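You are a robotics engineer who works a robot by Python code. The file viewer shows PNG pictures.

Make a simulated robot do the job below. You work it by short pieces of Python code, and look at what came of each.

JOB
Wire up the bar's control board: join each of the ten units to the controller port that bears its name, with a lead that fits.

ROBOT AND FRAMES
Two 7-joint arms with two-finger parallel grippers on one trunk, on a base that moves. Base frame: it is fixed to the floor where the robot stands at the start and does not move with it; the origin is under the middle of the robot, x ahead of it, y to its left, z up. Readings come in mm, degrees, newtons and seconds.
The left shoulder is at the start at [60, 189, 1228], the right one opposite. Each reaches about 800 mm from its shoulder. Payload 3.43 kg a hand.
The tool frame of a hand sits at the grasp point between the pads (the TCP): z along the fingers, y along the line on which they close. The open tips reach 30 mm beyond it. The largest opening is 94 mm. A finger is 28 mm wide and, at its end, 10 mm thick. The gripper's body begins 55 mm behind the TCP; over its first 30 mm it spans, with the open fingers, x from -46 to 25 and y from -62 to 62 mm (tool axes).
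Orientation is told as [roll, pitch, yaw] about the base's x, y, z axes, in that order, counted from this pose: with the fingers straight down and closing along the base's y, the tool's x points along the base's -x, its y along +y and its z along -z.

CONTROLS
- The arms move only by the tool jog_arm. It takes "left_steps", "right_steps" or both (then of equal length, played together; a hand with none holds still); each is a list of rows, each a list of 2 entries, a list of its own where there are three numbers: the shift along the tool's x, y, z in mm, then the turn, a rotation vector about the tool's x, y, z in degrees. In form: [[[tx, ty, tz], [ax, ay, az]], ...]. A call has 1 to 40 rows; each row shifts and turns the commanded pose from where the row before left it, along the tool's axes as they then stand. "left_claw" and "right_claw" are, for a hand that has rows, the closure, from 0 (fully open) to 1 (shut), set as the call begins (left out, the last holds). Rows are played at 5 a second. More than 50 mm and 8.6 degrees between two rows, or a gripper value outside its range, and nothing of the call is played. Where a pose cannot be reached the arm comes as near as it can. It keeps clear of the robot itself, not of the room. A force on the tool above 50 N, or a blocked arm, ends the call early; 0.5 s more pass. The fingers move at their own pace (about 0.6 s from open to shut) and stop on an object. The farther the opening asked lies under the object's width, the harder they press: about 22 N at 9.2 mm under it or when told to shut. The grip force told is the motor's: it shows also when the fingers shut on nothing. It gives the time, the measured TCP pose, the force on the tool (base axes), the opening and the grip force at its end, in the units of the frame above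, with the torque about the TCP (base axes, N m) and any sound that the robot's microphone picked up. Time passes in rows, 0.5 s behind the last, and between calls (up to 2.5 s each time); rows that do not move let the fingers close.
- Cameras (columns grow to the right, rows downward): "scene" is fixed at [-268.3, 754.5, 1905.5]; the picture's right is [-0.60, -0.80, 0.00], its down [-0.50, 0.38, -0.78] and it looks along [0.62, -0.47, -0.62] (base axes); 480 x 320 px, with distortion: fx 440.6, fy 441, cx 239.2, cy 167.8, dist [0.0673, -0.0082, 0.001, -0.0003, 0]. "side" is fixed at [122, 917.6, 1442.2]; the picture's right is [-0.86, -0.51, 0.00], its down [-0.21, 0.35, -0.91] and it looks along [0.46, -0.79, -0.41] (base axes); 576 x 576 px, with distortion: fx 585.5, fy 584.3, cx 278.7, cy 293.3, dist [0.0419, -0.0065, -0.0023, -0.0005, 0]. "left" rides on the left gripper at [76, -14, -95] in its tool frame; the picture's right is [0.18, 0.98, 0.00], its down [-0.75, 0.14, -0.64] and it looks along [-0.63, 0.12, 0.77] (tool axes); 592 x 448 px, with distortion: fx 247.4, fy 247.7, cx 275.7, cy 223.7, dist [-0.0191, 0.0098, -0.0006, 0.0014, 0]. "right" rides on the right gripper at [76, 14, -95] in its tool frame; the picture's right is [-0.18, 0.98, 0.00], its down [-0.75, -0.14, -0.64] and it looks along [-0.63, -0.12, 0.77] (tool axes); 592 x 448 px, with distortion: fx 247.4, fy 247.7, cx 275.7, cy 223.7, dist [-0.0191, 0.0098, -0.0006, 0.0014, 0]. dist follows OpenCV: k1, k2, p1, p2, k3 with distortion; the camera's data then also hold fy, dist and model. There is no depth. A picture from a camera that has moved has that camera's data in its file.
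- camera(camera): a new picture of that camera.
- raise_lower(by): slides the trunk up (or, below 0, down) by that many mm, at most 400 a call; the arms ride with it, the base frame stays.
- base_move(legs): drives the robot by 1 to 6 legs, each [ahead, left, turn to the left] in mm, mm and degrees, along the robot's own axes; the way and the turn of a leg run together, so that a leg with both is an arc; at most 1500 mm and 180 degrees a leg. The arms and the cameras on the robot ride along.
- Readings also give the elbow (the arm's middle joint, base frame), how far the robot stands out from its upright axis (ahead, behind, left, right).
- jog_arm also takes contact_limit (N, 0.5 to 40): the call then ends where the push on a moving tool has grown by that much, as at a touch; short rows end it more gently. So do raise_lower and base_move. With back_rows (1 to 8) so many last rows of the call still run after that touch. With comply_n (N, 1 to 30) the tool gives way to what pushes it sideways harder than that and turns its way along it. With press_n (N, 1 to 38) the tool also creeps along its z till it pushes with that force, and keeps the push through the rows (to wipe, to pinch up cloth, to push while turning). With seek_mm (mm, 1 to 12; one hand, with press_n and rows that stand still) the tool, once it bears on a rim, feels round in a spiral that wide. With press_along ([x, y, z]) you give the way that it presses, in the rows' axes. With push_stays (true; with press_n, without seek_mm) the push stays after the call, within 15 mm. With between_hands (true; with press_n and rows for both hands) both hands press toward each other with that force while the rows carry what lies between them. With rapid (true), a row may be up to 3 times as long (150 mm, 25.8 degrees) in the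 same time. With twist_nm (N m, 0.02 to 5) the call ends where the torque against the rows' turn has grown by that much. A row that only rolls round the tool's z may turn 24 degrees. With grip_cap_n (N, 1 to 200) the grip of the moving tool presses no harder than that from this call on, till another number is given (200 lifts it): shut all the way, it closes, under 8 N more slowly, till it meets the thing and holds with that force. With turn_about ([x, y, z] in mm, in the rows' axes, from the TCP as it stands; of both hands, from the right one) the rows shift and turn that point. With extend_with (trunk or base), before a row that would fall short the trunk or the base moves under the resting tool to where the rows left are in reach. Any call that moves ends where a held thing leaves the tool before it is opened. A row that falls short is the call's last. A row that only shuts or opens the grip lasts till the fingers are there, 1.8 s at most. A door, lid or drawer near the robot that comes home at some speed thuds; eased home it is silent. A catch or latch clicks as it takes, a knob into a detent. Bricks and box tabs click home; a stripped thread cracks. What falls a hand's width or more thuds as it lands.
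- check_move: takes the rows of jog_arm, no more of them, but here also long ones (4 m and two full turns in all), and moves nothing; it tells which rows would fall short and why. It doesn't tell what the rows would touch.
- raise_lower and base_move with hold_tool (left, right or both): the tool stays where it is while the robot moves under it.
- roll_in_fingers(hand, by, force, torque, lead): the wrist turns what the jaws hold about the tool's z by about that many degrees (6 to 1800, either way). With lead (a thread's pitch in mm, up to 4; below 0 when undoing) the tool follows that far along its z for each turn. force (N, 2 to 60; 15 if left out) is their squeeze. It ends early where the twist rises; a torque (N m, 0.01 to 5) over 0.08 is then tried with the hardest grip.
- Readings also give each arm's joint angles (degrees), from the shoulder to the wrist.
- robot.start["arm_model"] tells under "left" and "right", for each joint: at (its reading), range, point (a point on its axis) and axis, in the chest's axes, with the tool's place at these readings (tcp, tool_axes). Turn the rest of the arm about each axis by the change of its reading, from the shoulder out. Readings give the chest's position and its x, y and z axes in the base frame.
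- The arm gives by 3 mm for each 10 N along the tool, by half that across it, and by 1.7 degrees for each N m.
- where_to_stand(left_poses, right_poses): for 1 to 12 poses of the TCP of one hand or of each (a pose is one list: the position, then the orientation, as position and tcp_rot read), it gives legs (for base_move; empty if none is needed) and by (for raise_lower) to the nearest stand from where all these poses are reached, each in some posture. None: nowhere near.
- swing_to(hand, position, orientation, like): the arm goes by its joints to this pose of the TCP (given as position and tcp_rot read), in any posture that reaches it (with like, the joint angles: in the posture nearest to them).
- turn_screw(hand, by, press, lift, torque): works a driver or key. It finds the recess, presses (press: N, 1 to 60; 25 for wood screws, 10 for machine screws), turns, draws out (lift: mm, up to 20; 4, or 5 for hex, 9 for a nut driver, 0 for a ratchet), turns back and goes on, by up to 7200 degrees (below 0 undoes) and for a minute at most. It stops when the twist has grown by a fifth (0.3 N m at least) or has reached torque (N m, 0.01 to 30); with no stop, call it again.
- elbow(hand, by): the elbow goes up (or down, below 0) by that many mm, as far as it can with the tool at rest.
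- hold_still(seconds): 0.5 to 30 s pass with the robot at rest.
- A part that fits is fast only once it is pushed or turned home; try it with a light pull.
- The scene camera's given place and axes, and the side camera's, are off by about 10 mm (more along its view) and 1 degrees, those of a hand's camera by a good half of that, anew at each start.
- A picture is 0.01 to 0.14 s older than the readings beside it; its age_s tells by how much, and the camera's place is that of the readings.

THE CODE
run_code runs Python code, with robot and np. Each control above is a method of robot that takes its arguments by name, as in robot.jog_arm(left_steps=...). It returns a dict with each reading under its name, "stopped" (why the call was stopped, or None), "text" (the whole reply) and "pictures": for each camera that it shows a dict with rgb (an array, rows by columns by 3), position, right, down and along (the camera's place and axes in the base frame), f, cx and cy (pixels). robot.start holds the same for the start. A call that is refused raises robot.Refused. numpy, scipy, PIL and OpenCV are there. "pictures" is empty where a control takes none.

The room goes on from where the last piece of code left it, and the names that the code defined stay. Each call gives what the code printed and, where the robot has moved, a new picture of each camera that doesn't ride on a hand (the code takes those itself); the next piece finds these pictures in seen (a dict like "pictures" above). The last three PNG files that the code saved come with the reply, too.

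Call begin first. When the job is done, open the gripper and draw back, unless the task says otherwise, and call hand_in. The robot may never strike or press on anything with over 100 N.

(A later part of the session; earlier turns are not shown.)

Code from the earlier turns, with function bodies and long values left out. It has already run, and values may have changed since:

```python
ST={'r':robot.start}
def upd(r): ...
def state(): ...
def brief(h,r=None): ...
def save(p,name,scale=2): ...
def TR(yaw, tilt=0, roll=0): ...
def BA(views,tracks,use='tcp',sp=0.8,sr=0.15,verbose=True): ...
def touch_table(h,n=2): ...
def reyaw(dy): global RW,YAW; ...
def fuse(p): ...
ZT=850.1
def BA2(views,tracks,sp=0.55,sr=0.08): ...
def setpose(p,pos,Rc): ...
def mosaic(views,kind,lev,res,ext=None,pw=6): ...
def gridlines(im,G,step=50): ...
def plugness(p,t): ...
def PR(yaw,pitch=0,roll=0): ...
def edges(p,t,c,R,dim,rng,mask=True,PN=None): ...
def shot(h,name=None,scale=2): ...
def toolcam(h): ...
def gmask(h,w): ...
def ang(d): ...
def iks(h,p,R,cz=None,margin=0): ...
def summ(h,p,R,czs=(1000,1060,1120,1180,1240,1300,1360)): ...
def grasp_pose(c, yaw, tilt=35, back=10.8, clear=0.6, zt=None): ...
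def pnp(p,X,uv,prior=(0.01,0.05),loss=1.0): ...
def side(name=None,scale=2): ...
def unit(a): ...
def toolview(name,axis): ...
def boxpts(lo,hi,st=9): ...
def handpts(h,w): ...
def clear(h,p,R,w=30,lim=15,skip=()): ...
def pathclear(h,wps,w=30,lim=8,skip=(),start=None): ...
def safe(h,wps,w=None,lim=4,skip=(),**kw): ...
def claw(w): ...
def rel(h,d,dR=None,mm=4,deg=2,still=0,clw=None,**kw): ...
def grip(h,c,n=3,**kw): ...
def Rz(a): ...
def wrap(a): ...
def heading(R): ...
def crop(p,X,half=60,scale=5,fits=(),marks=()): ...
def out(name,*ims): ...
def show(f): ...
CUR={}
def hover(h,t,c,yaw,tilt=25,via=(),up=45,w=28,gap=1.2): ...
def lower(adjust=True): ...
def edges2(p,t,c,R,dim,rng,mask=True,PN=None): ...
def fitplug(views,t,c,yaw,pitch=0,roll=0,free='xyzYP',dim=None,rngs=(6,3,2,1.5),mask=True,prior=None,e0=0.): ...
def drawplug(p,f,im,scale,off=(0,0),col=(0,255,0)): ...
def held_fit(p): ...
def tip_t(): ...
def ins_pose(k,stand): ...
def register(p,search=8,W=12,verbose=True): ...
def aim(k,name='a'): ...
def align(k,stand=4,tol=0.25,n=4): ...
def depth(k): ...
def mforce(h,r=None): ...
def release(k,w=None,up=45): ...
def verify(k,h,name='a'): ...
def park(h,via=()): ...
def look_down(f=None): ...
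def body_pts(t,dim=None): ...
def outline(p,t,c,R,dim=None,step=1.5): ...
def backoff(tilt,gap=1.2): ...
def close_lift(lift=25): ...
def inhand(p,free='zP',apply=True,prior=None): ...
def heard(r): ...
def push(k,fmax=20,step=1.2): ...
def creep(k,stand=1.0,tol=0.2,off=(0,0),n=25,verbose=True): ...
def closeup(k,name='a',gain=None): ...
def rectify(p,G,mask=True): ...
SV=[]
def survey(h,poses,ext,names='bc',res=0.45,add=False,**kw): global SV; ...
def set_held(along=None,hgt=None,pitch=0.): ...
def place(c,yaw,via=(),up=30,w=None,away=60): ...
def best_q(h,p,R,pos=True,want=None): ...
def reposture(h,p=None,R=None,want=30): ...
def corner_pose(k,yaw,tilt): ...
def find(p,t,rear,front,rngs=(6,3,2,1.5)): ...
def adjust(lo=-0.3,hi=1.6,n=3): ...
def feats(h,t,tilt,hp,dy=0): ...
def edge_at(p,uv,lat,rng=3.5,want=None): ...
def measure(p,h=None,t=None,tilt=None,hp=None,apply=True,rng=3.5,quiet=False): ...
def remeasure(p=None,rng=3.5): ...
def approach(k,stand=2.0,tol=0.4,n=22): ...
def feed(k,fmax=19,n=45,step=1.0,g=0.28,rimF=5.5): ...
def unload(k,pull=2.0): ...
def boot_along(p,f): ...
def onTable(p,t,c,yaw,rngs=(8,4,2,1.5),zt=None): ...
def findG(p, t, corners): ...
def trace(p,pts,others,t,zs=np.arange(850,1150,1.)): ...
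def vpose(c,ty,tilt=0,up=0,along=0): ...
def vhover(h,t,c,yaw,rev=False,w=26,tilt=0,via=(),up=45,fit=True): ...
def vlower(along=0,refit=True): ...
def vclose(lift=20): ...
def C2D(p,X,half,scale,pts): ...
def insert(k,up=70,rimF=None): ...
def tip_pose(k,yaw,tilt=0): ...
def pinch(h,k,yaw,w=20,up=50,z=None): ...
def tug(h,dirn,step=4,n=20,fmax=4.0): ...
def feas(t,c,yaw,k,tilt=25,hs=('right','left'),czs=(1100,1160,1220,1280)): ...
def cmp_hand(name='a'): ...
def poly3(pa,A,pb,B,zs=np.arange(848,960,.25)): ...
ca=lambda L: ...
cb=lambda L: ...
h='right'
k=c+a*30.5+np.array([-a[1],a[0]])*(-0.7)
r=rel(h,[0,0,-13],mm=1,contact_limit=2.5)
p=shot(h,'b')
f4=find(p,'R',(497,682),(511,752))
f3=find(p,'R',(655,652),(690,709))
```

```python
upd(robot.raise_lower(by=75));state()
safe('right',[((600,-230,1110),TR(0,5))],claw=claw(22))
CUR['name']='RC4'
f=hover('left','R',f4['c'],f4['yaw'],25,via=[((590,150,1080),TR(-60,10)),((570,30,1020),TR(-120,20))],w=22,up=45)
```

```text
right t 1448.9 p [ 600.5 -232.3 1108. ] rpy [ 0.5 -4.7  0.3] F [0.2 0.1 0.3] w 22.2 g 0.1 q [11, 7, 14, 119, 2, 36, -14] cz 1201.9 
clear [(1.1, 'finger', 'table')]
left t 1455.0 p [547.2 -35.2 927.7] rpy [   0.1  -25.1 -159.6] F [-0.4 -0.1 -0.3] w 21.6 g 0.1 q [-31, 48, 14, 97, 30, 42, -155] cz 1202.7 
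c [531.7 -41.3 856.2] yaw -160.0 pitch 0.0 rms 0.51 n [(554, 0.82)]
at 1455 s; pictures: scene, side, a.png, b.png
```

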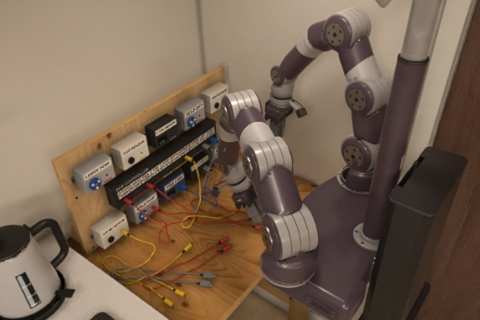

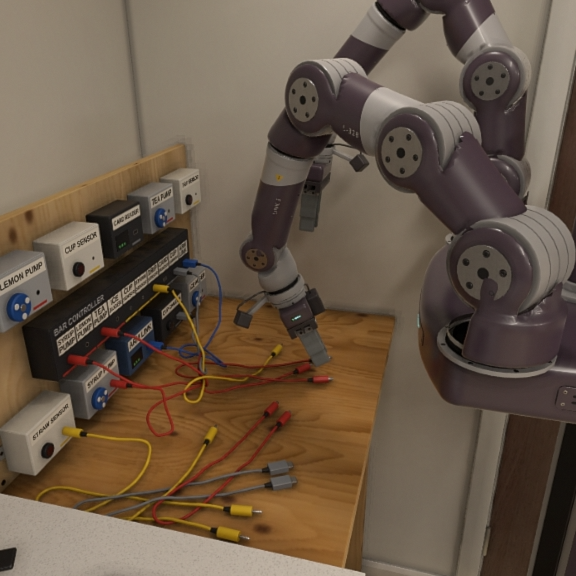

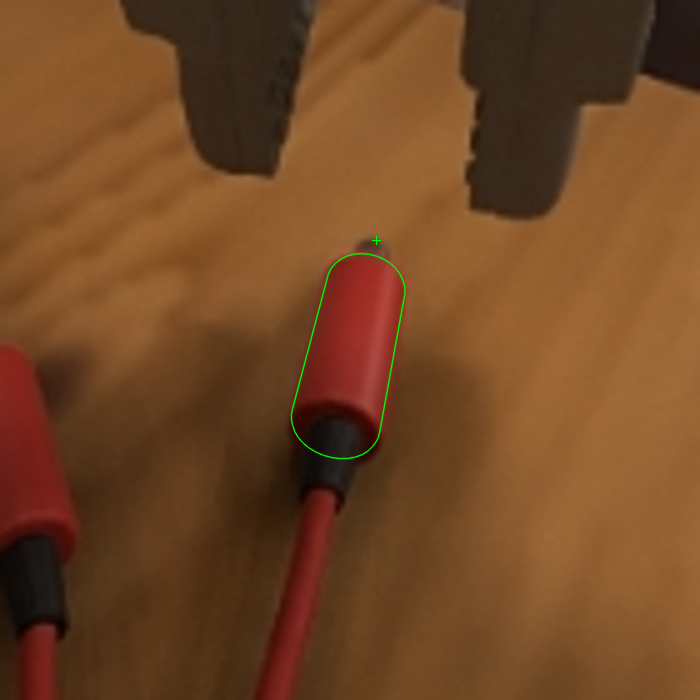

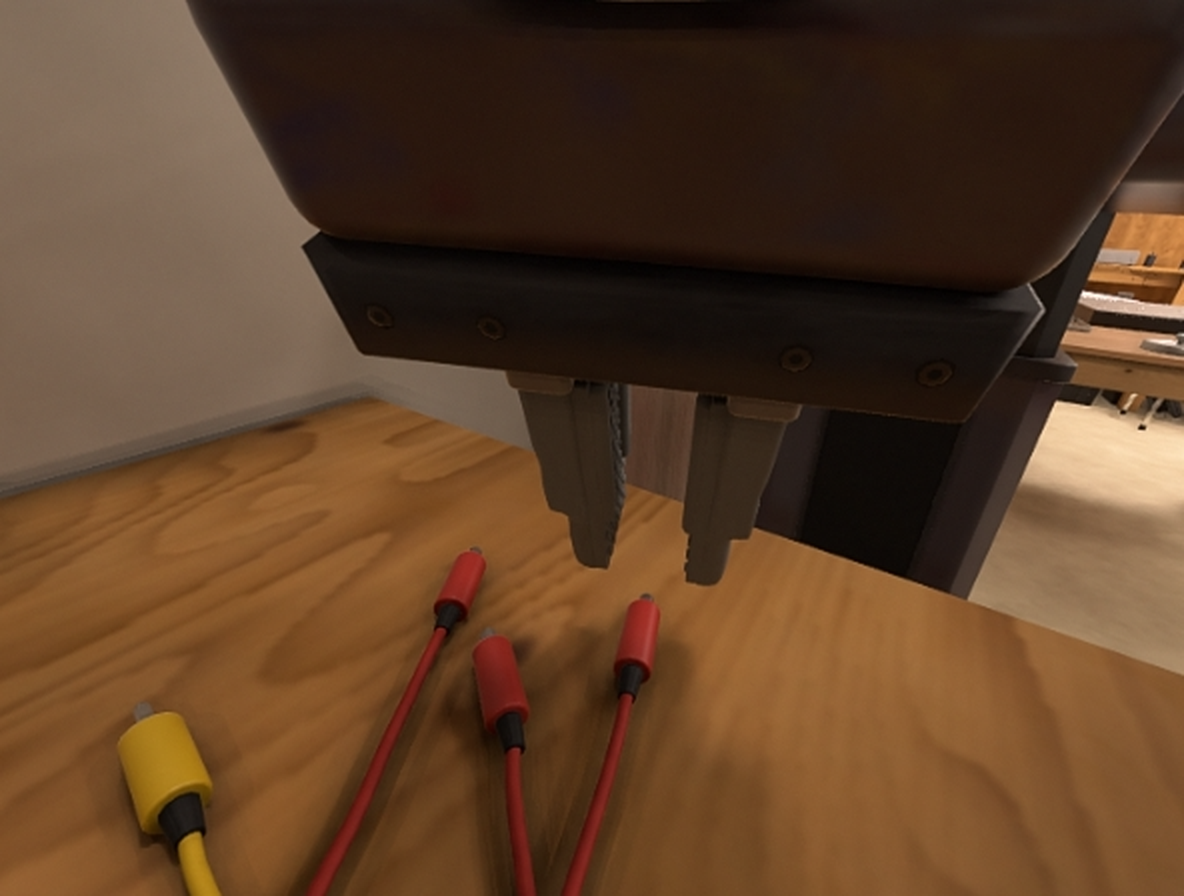

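```python
lower();adjust();close_lift(25)
```

```text
16 up c [532.3 -41.4 856.2] yaw -159.5 pitch 0.0 rms 0.68 n [(555, 0.54)]
left t 1460.8 p [543.7 -36.7 884.9] rpy [  -0.3  -25.  -159.7] F [ 0.8 -0.4  0.2] w 21.6 g 0.0 q [-32, 54, 16, 92, 32, 38, -157] cz 1202.6 STOP: stopped in row 8 (left hand): the force on the tool changed by as much as was asked; the commanded pose now lies on the row's line, as far along as the tool got
corner z 0.5
c [533.5 -40.7 857.6] yaw -160.0 pitch 0.0 rms 0.41 n [(556, 0.77)]
plug middle from corner: along 11.4 (want 12.8) side 0.8 up 7.0 yaw diff -0.2
corner z -0.3
c [532.  -41.2 856.8] yaw -160.2 pitch 0.0 rms 0.40 n [(557, 0.68)]
plug middle from corner: along 13.1 (want 12.8) side -0.0 up 7.0 yaw diff -0.3
left t 1466.6 p [545.4 -38.2 884.1] rpy [  -0.3  -25.1 -159.7] F [ 0.3 -0.1  1.8] w 11.4 g 21.9 q [-32, 54, 16, 91, 32, 39, -157] cz 1202.7 
left t 1469.5 p [545.1 -36.9 906.2] rpy [  -0.3  -25.  -159.8] F [ 0.7  0.1 -0.9] w 11.4 g 21.9 q [-31, 50, 16, 94, 31, 40, -155] cz 1202.7
at 1470 s; pictures: scene, side, a.png, b.png
```

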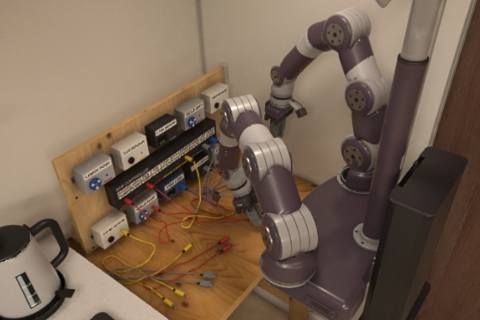

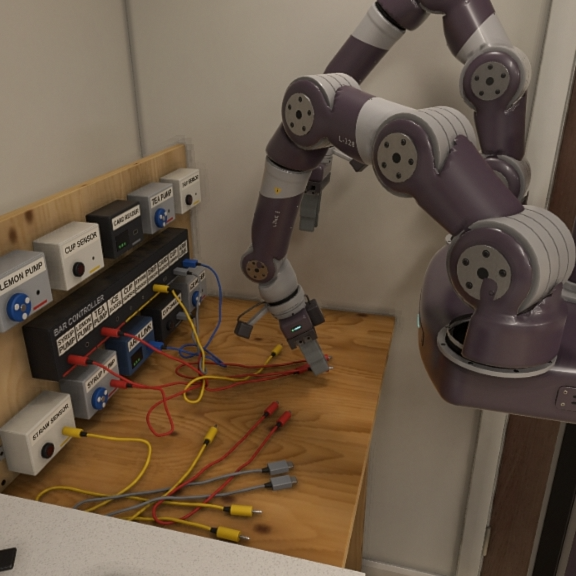

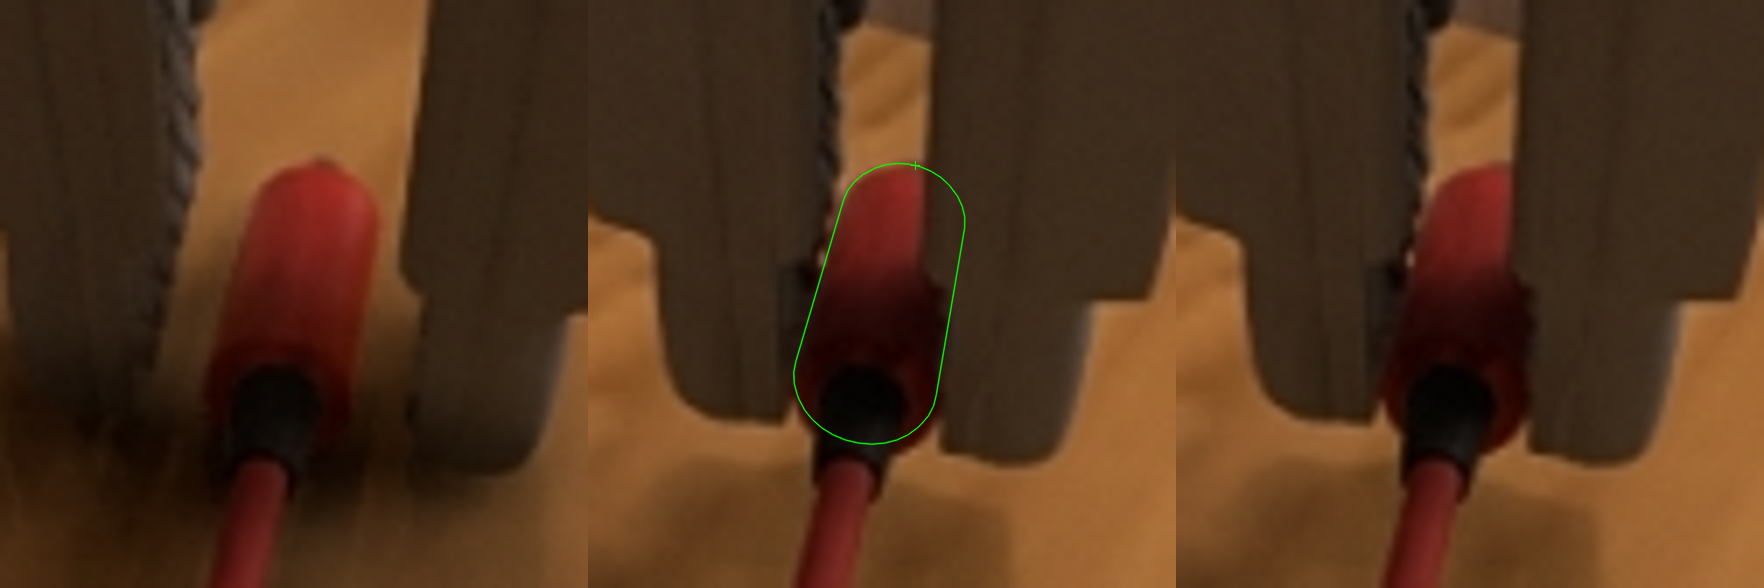

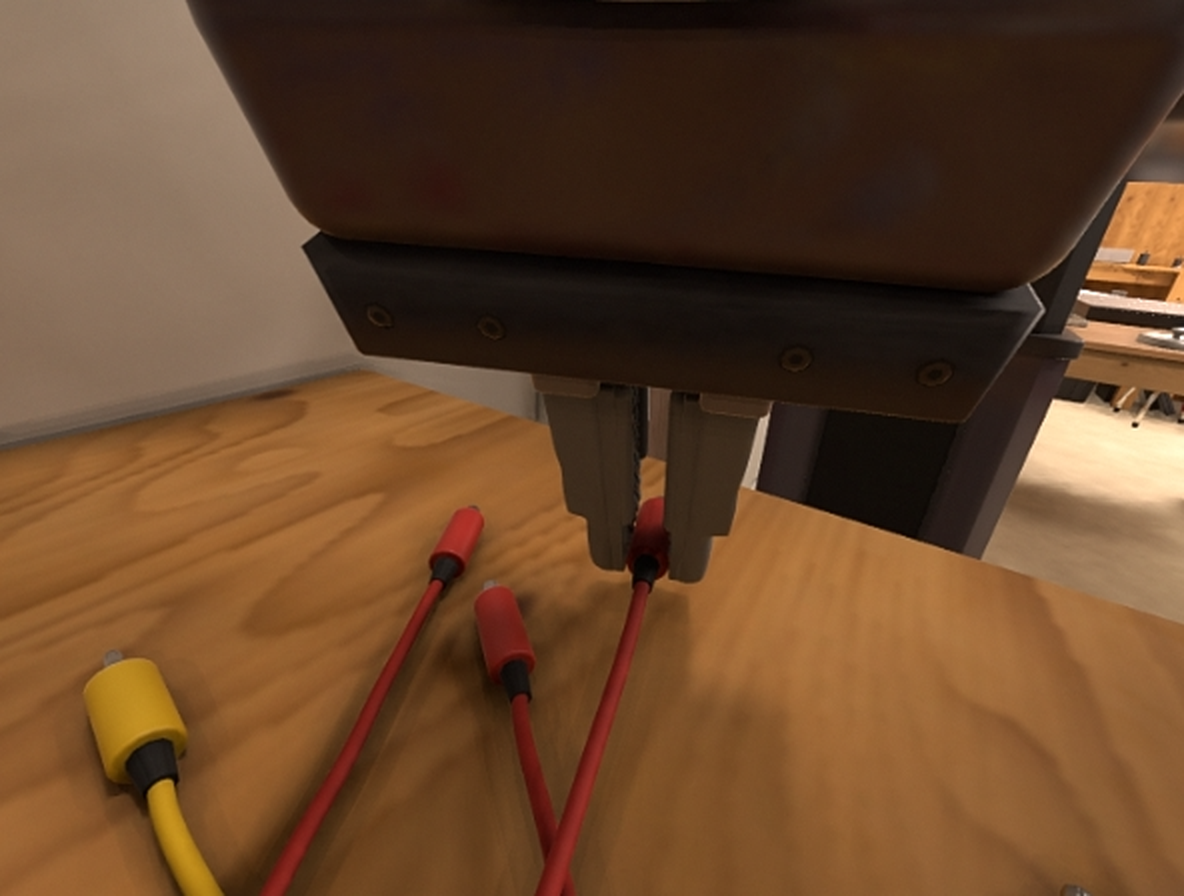

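```python
h='left';k='c3';ip,iR=ins_pose(k,22)
safe(h,[((600,-25,980),TR(-140,25)),((660,0,1030),TR(-85,25)),((720,50,1032),TR(-30,25)),(ip-[30,0,0],iR),(ip,iR)],contact_limit=4)
upd(robot.raise_lower(by=-40,hold_tool=h));state();brief(h);aim(k,'c');cmp_hand();save(CUR['pic'],'b')
```

```text
left t 1483.5 p [ 797.1   77.6 1021.8] rpy [  0.1 -25.1  -0.2] F [-0.3 -0.1 -0.2] w 11.4 g 22.2 q [-16, 50, -8, 100, -27, 15, 41] cz 1202.7 
left t 1485.4 p [ 797.5   77.7 1021.8] rpy [ -0.  -25.1  -0.2] F [-0.1 -0.2 -0.3] w 11.4 g 22.0 q [-16, 46, -10, 100, -20, 20, 34] cz 1164.3 
register n 87 med 0.11 dtcp [-0.66  0.14  0.27] drot [ 0.04  0.   -0.02]
socket - tip [23.54  0.81  0.3 ] axis yaw -0.2 pitch 0.1
at 1485 s; pictures: scene, side, c.png, a.png, b.png
```

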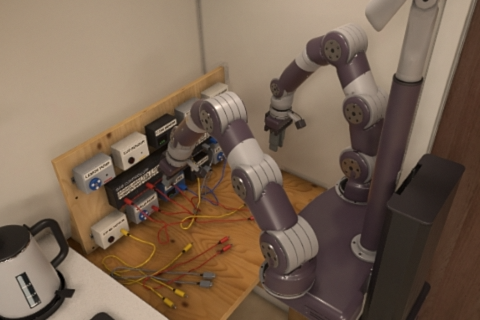

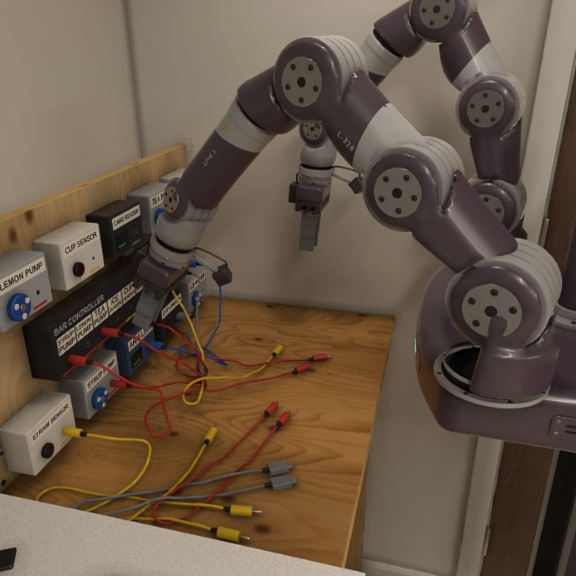

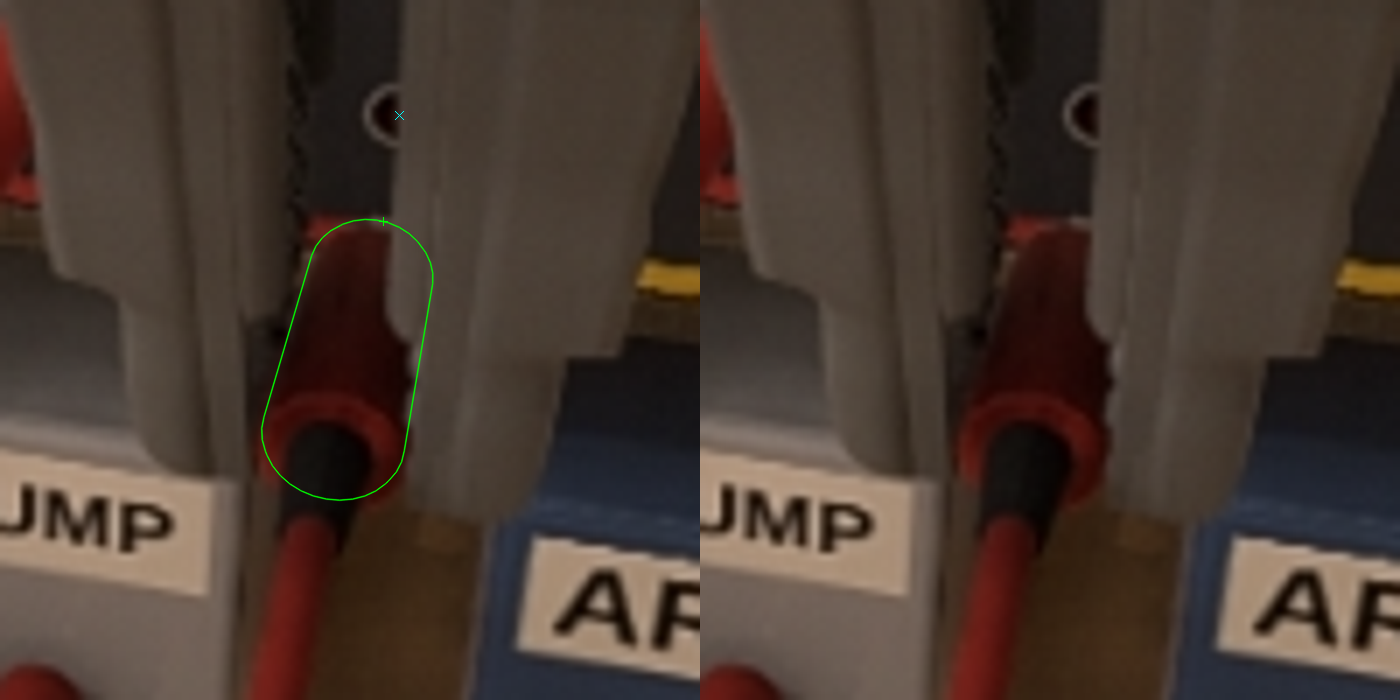

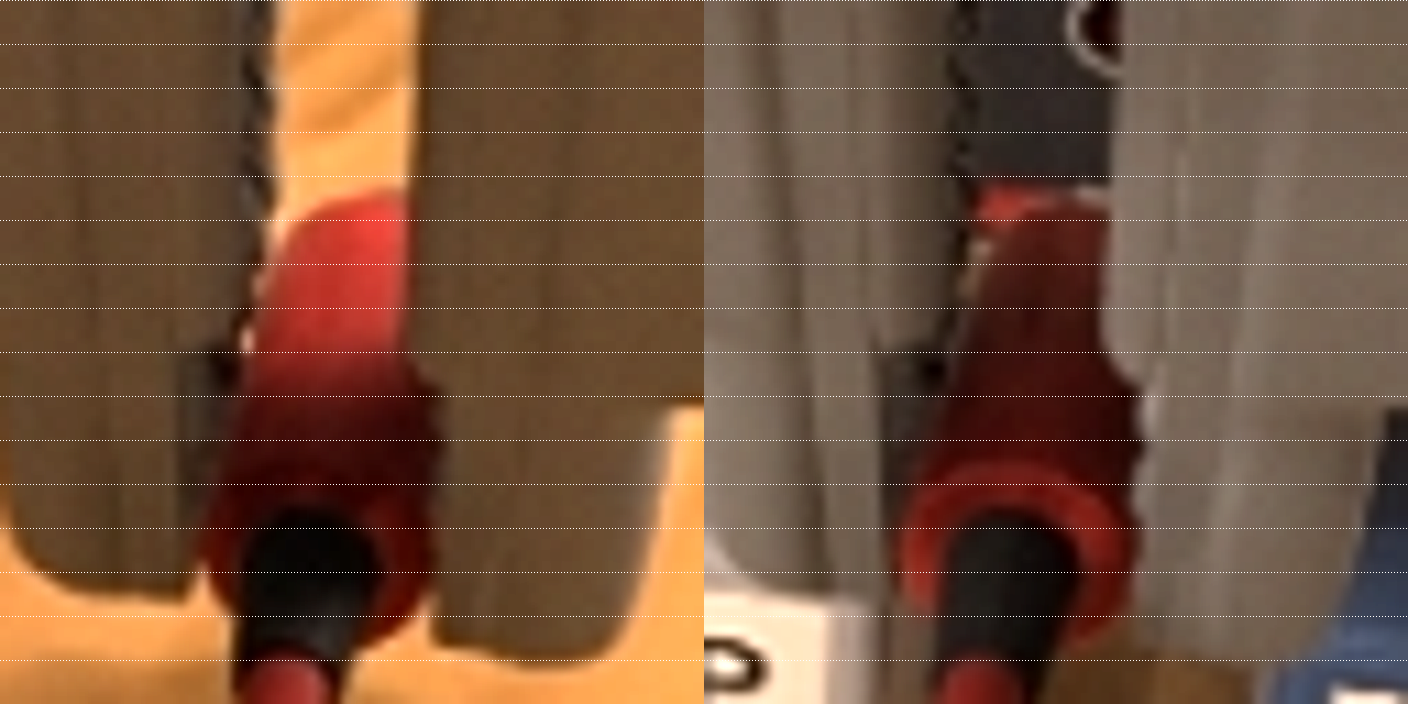

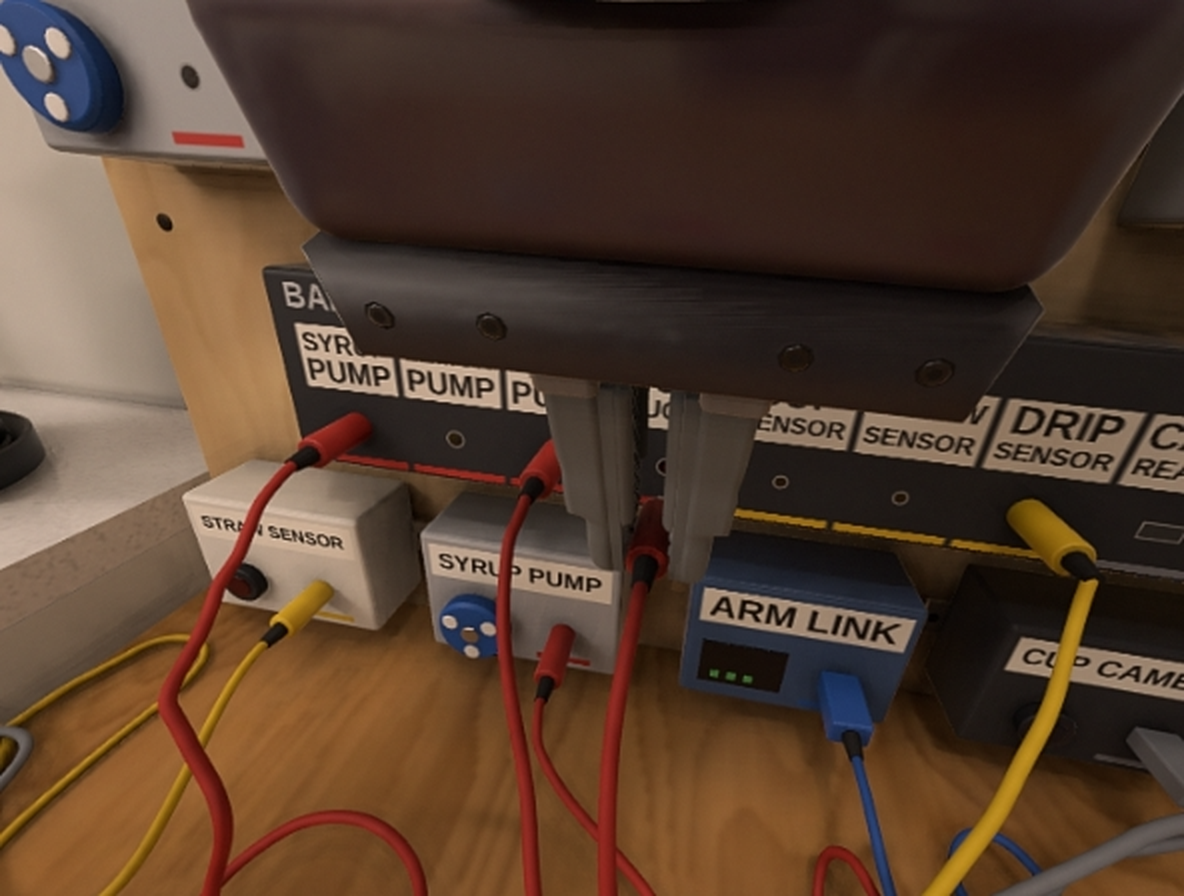

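```python
insert('c3',up=50)
```

```text
approach [[23.5, 0.8, 0.3], [12.1, -0.6, 0.7], [6.4, 0.7, -0.4], [5.7, 0.3, -0.2], [3.0, -0.4, -1.2], [2.0, 0.2, 0.7], [2.4, 0.5, -0.4], [1.8, 0.3, 0.7], [2.6, -0.4, -0.2], [1.9, -0.8, -0.2], [2.0, -0.7, -0.1], [1.0, 0.2, 0.7], [2.0, 0.2, 0.7], [1.9, 0.3, 0.8], [1.3, 0.0, -0.2]] rot err 0.2
[0,0,0][-0.9,0.2,0.3] [0,0,0][0.1,-0.3,0.3] [-1,1,1][1.0,0.1,0.6] [-1,1,2][1.6,0.1,0.6] [-2,0,1][2.5,0.2,0.7] [-2,1,0][2.6,0.2,0.7] [-4,1,0][3.6,0.1,0.7] [-5,1,-1][3.7,0.1,0.7] [-6,0,-1][4.5,0.2,0.7] [-7,1,1][4.9,0.1,0.7] [-9,0,1][5.4,0.2,0.7] [-10,-2,1][5.9,0.2,0.6] [-10,0,1][6.0,0.2,0.6] [-9,1,1][8.5,0.1,0.6] [-9,1,0][8.5,0.1,0.6] [-9,0,-1][10.1,0.1,0.6]SNAP [-11,-1,0][10.5,0.1,0.6] [-13,-3,-1][10.5,0.1,0.6] [-15,-1,1][10.5,0.1,0.6] [-18,0,1][10.5,0.1,0.5]
['heard: snap']
snap
left t 1515.4 p [ 832.2   79.  1023.9] rpy [  0.1 -24.   -0.1] F [-18.9   0.3   0.6] w 11.4 g 21.7 q [-15, 53, -11, 89, -13, 28, 26] cz 1163.7 
pull test [ 2.3 -0.5 -0.9] depth [10.5   0.14  0.67] was [10.5   0.15  0.55] []
left t 1521.6 p [ 831.5   79.2 1023.5] rpy [  0.1 -24.9  -0.2] F [ 0.5 -0.   0.1] w 21.9 g 0.0 q [-15, 51, -11, 90, -15, 26, 27] cz 1164.5 
left t 1525.5 p [ 792.6   78.1 1073.1] rpy [  0.2 -24.9  -0.1] F [-0.2 -0.3  0.1] w 21.9 g 0.0 q [-16, 41, -11, 100, -16, 27, 29] cz 1164.5 
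register n 154 med 0.08 dtcp [-0.3  -0.66 -0.29] drot [-0.09 -0.1  -0.09]
seat gap -1.1
at 1526 s; pictures: scene, side, c.png, a.png, b.png
```

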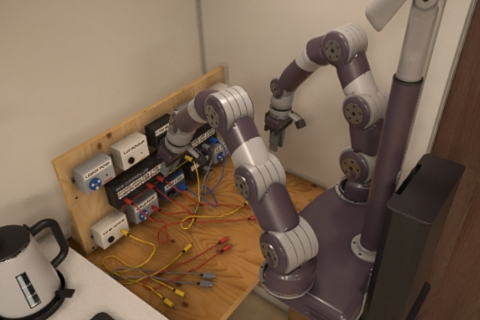

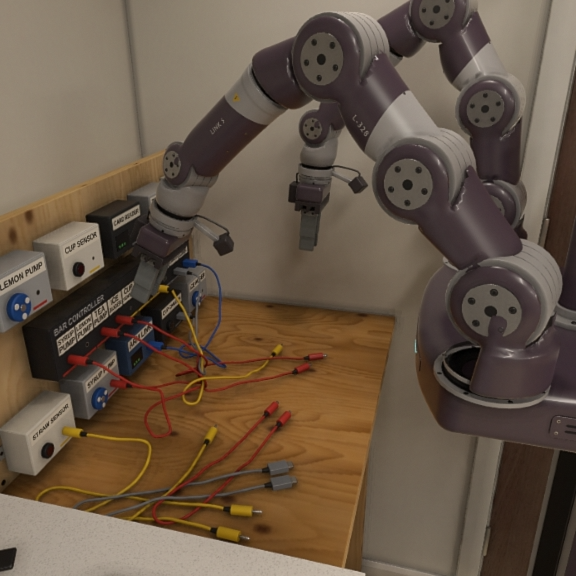

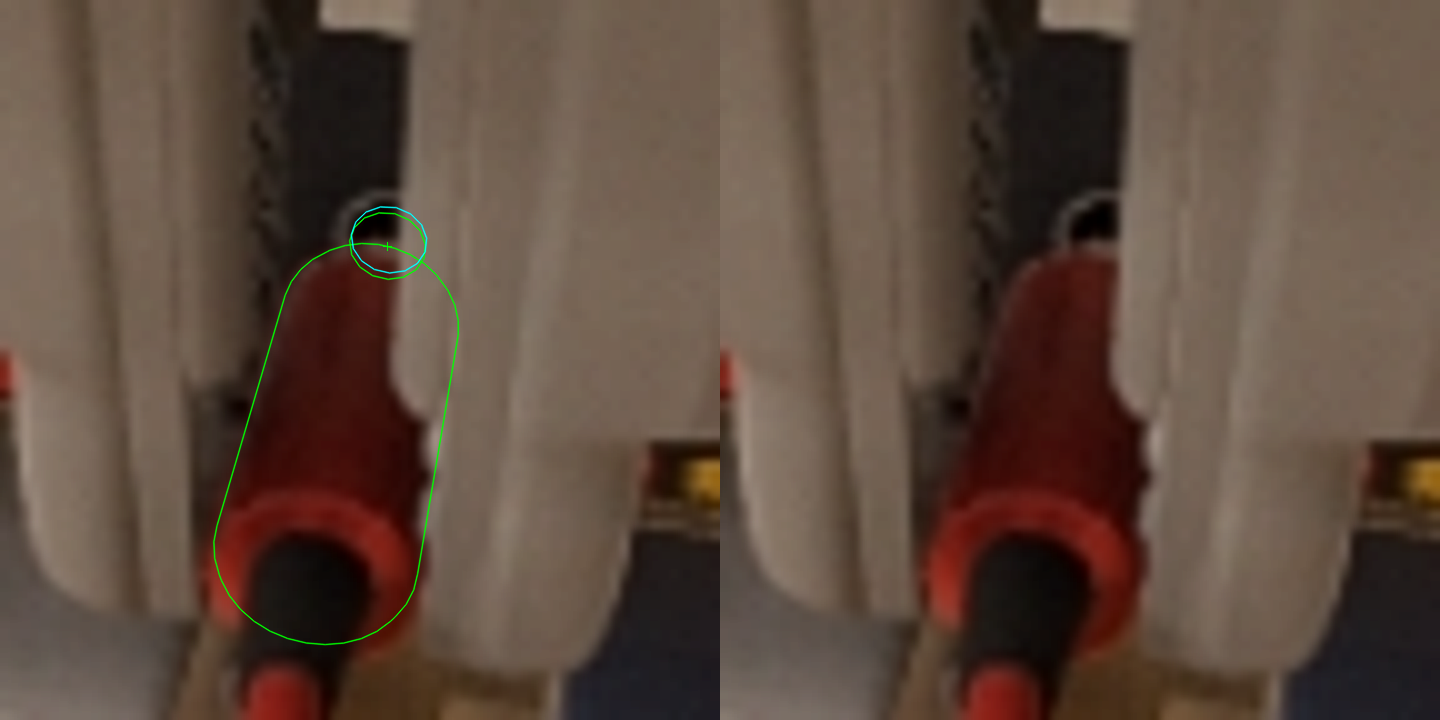

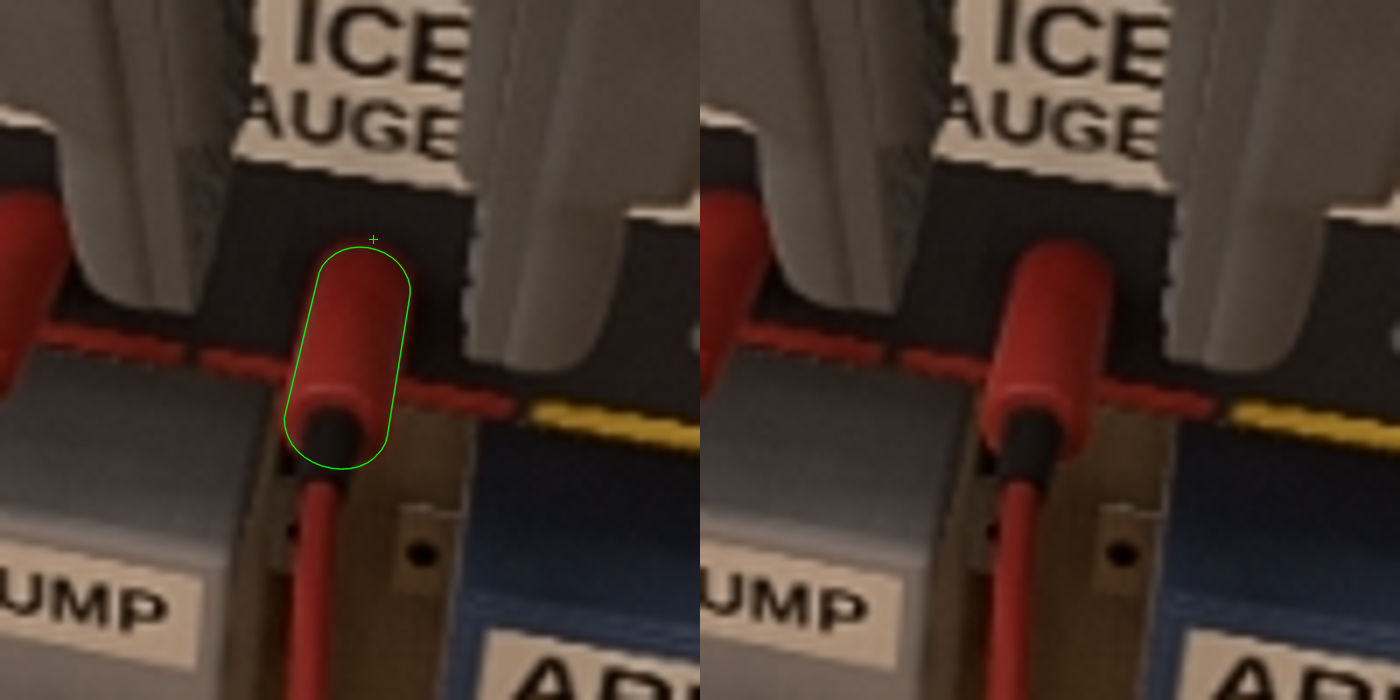

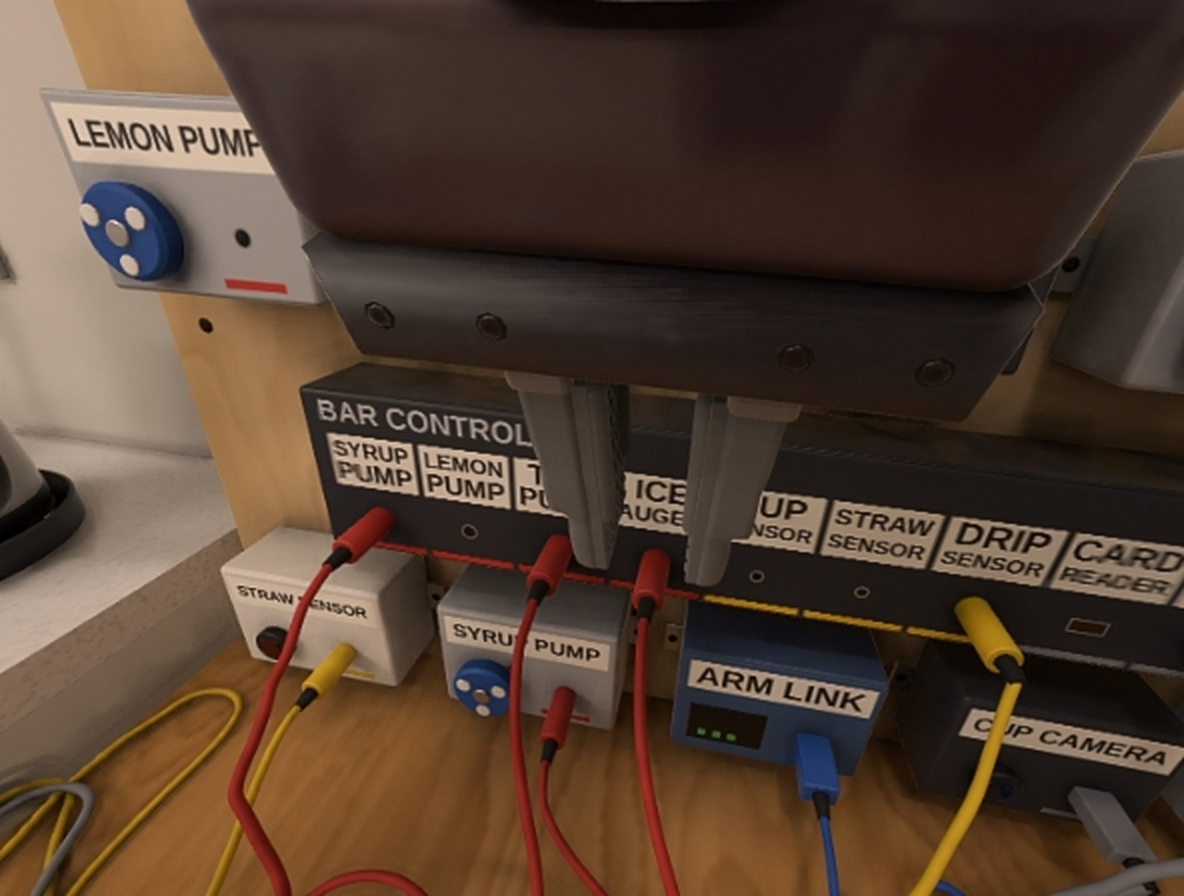

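```python
safe('left',[((720,130,1085),TR(0,25))]);park('left')
survey('right',[((570,-130,1010),TR(10,0)),((700,-150,1045),TR(10,10))],(480,860,-340,120))
```

```text
left t 1527.2 p [ 718.6  127.8 1086.1] rpy [  0.1 -25.   -0.3] F [ 0.8 -0.  -1.1] w 21.9 g 0.0 q [-12, 25, -7, 119, -16, 19, 26] cz 1164.9 
left t 1528.9 p [ 609.9  253.2 1080.9] rpy [-0.6 -5.2  0.1] F [ 0.2 -0.4 -0.4] w 21.9 g 0.0 q [9, 17, -6, 128, 2, 37, -11] cz 1164.9 
[598, 599]
right t 1532.9 p [ 698.3 -151.4 1045.2] rpy [-0.  -9.9  9.9] F [ 0.4  0.6 -0.4] w 93.8 g 0.0 q [-2, 21, 13, 103, 3, 33, -10] cz 1164.9
at 1533 s; pictures: scene, side, b.png, c.png, a.png
```

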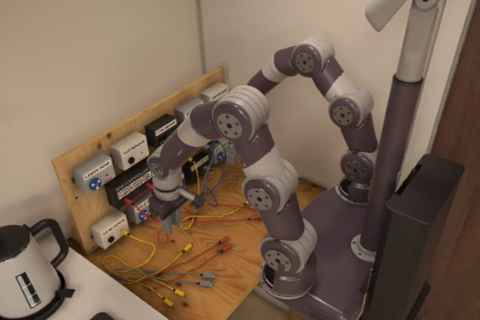

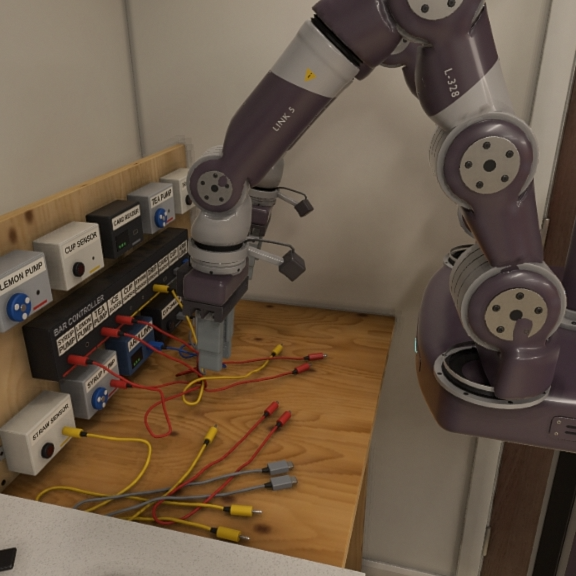

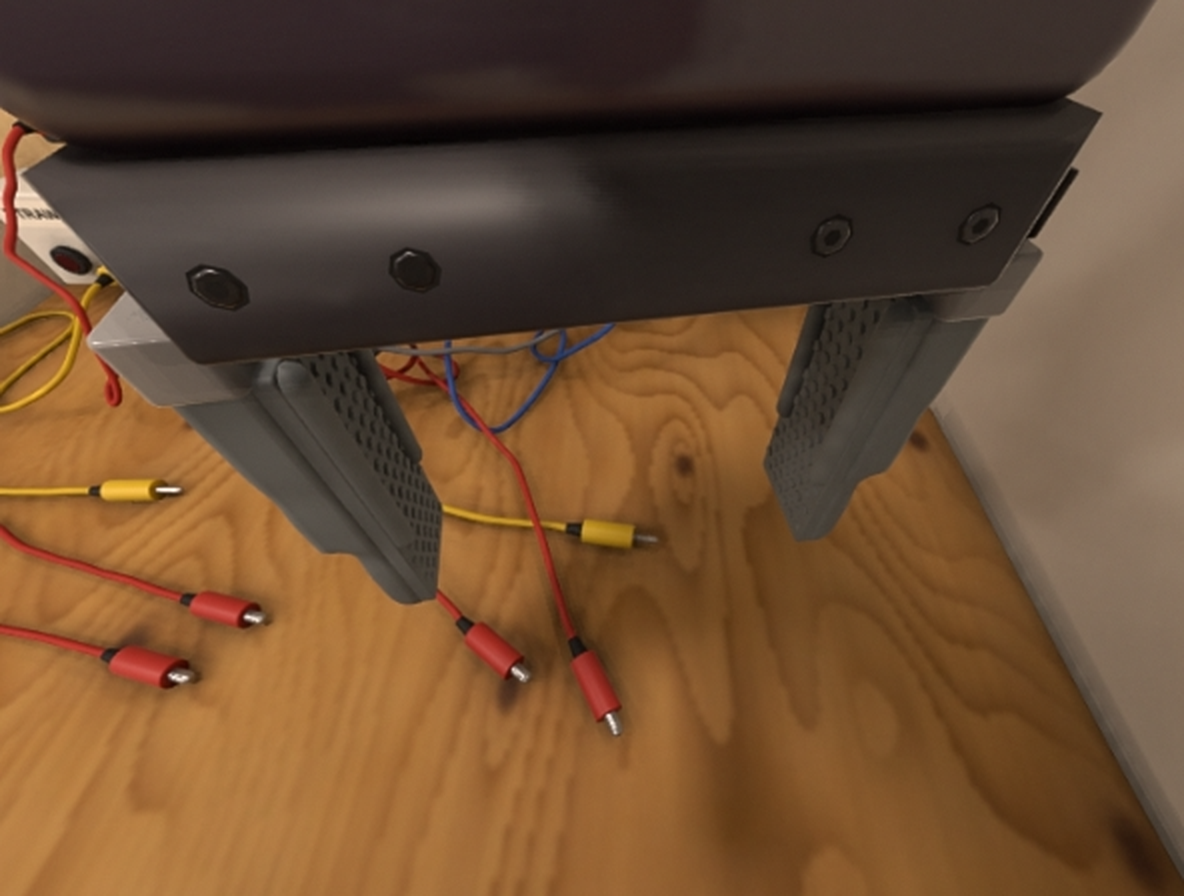

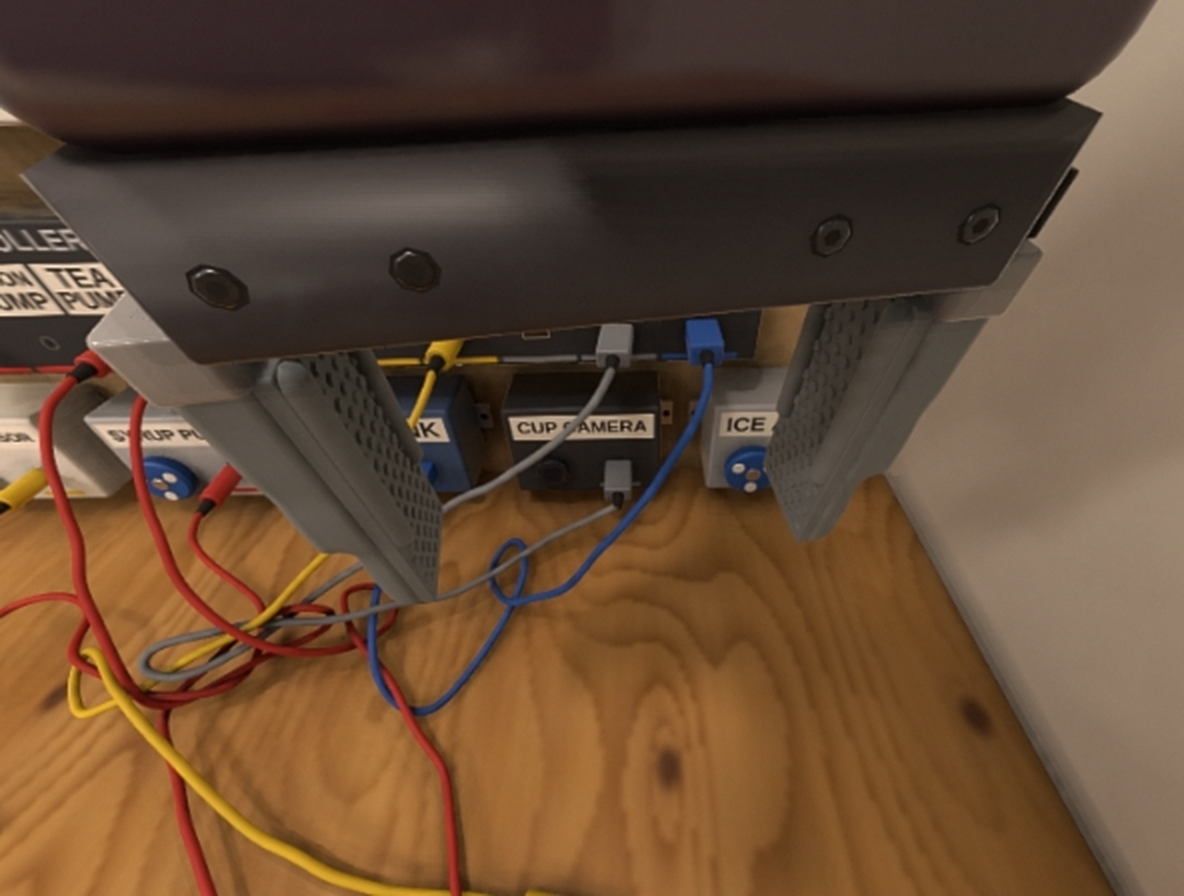

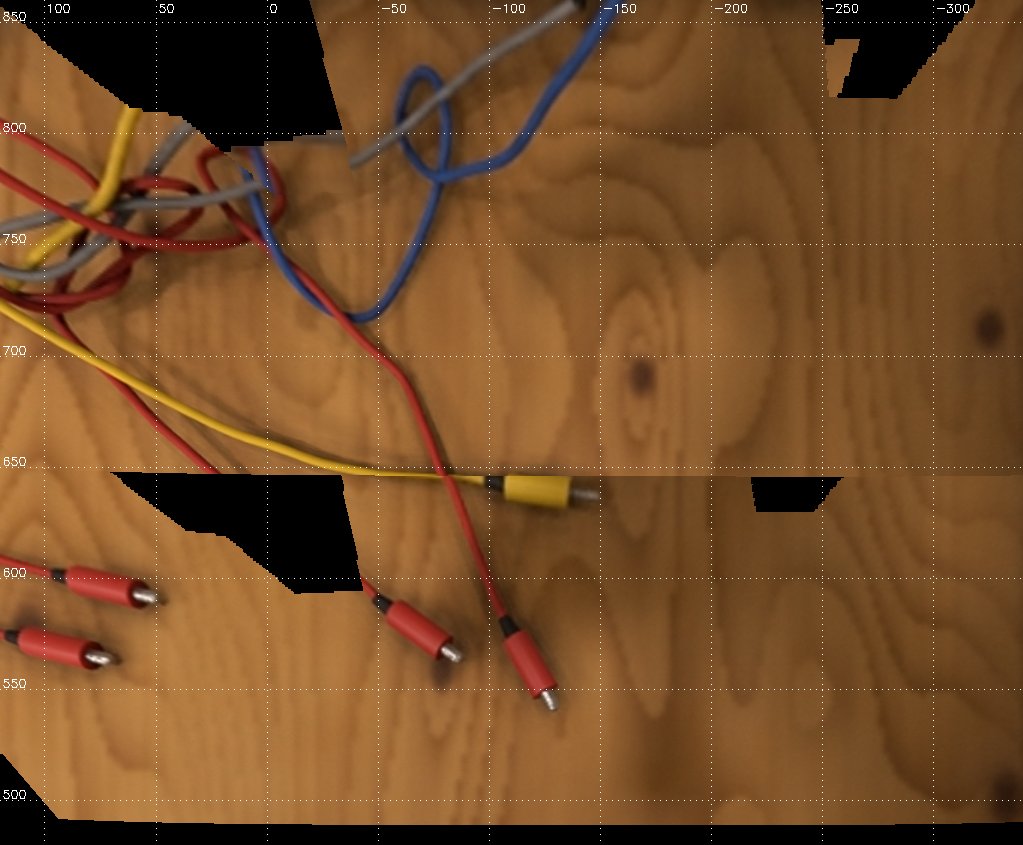

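```python
p=SV[0];f3=find(p,'R',(583,655),(608,713));CUR['name']='RC3'
f=vhover('right','R',f3['c'],f3['yaw'],rev=True,w=24,via=[((600,-130,1020),TR(25,0))],up=45)
```

```text
guess [ 561.2 -118.6  856.2] -153 c [ 560.4 -118.5  856.2] yaw -150.2 pitch 0.0 rms 0.32 n [(598, 0.9)]
clear [(1.1, 'finger', 'table')]
right t 1535.3 p [ 559.7 -116.2  924.2] rpy [ 0.1 -0.1 30. ] F [ 0.2  0.1 -0.2] w 24.1 g 0.1 q [-11, 21, 29, 119, 0, 11, -19] cz 1164.5 
c [ 559.7 -118.4  856.2] yaw -148.9 pitch 0.0 rms 0.65 n [(600, 0.78)]
at 1536 s; pictures: scene, side, a.png, b.png
```

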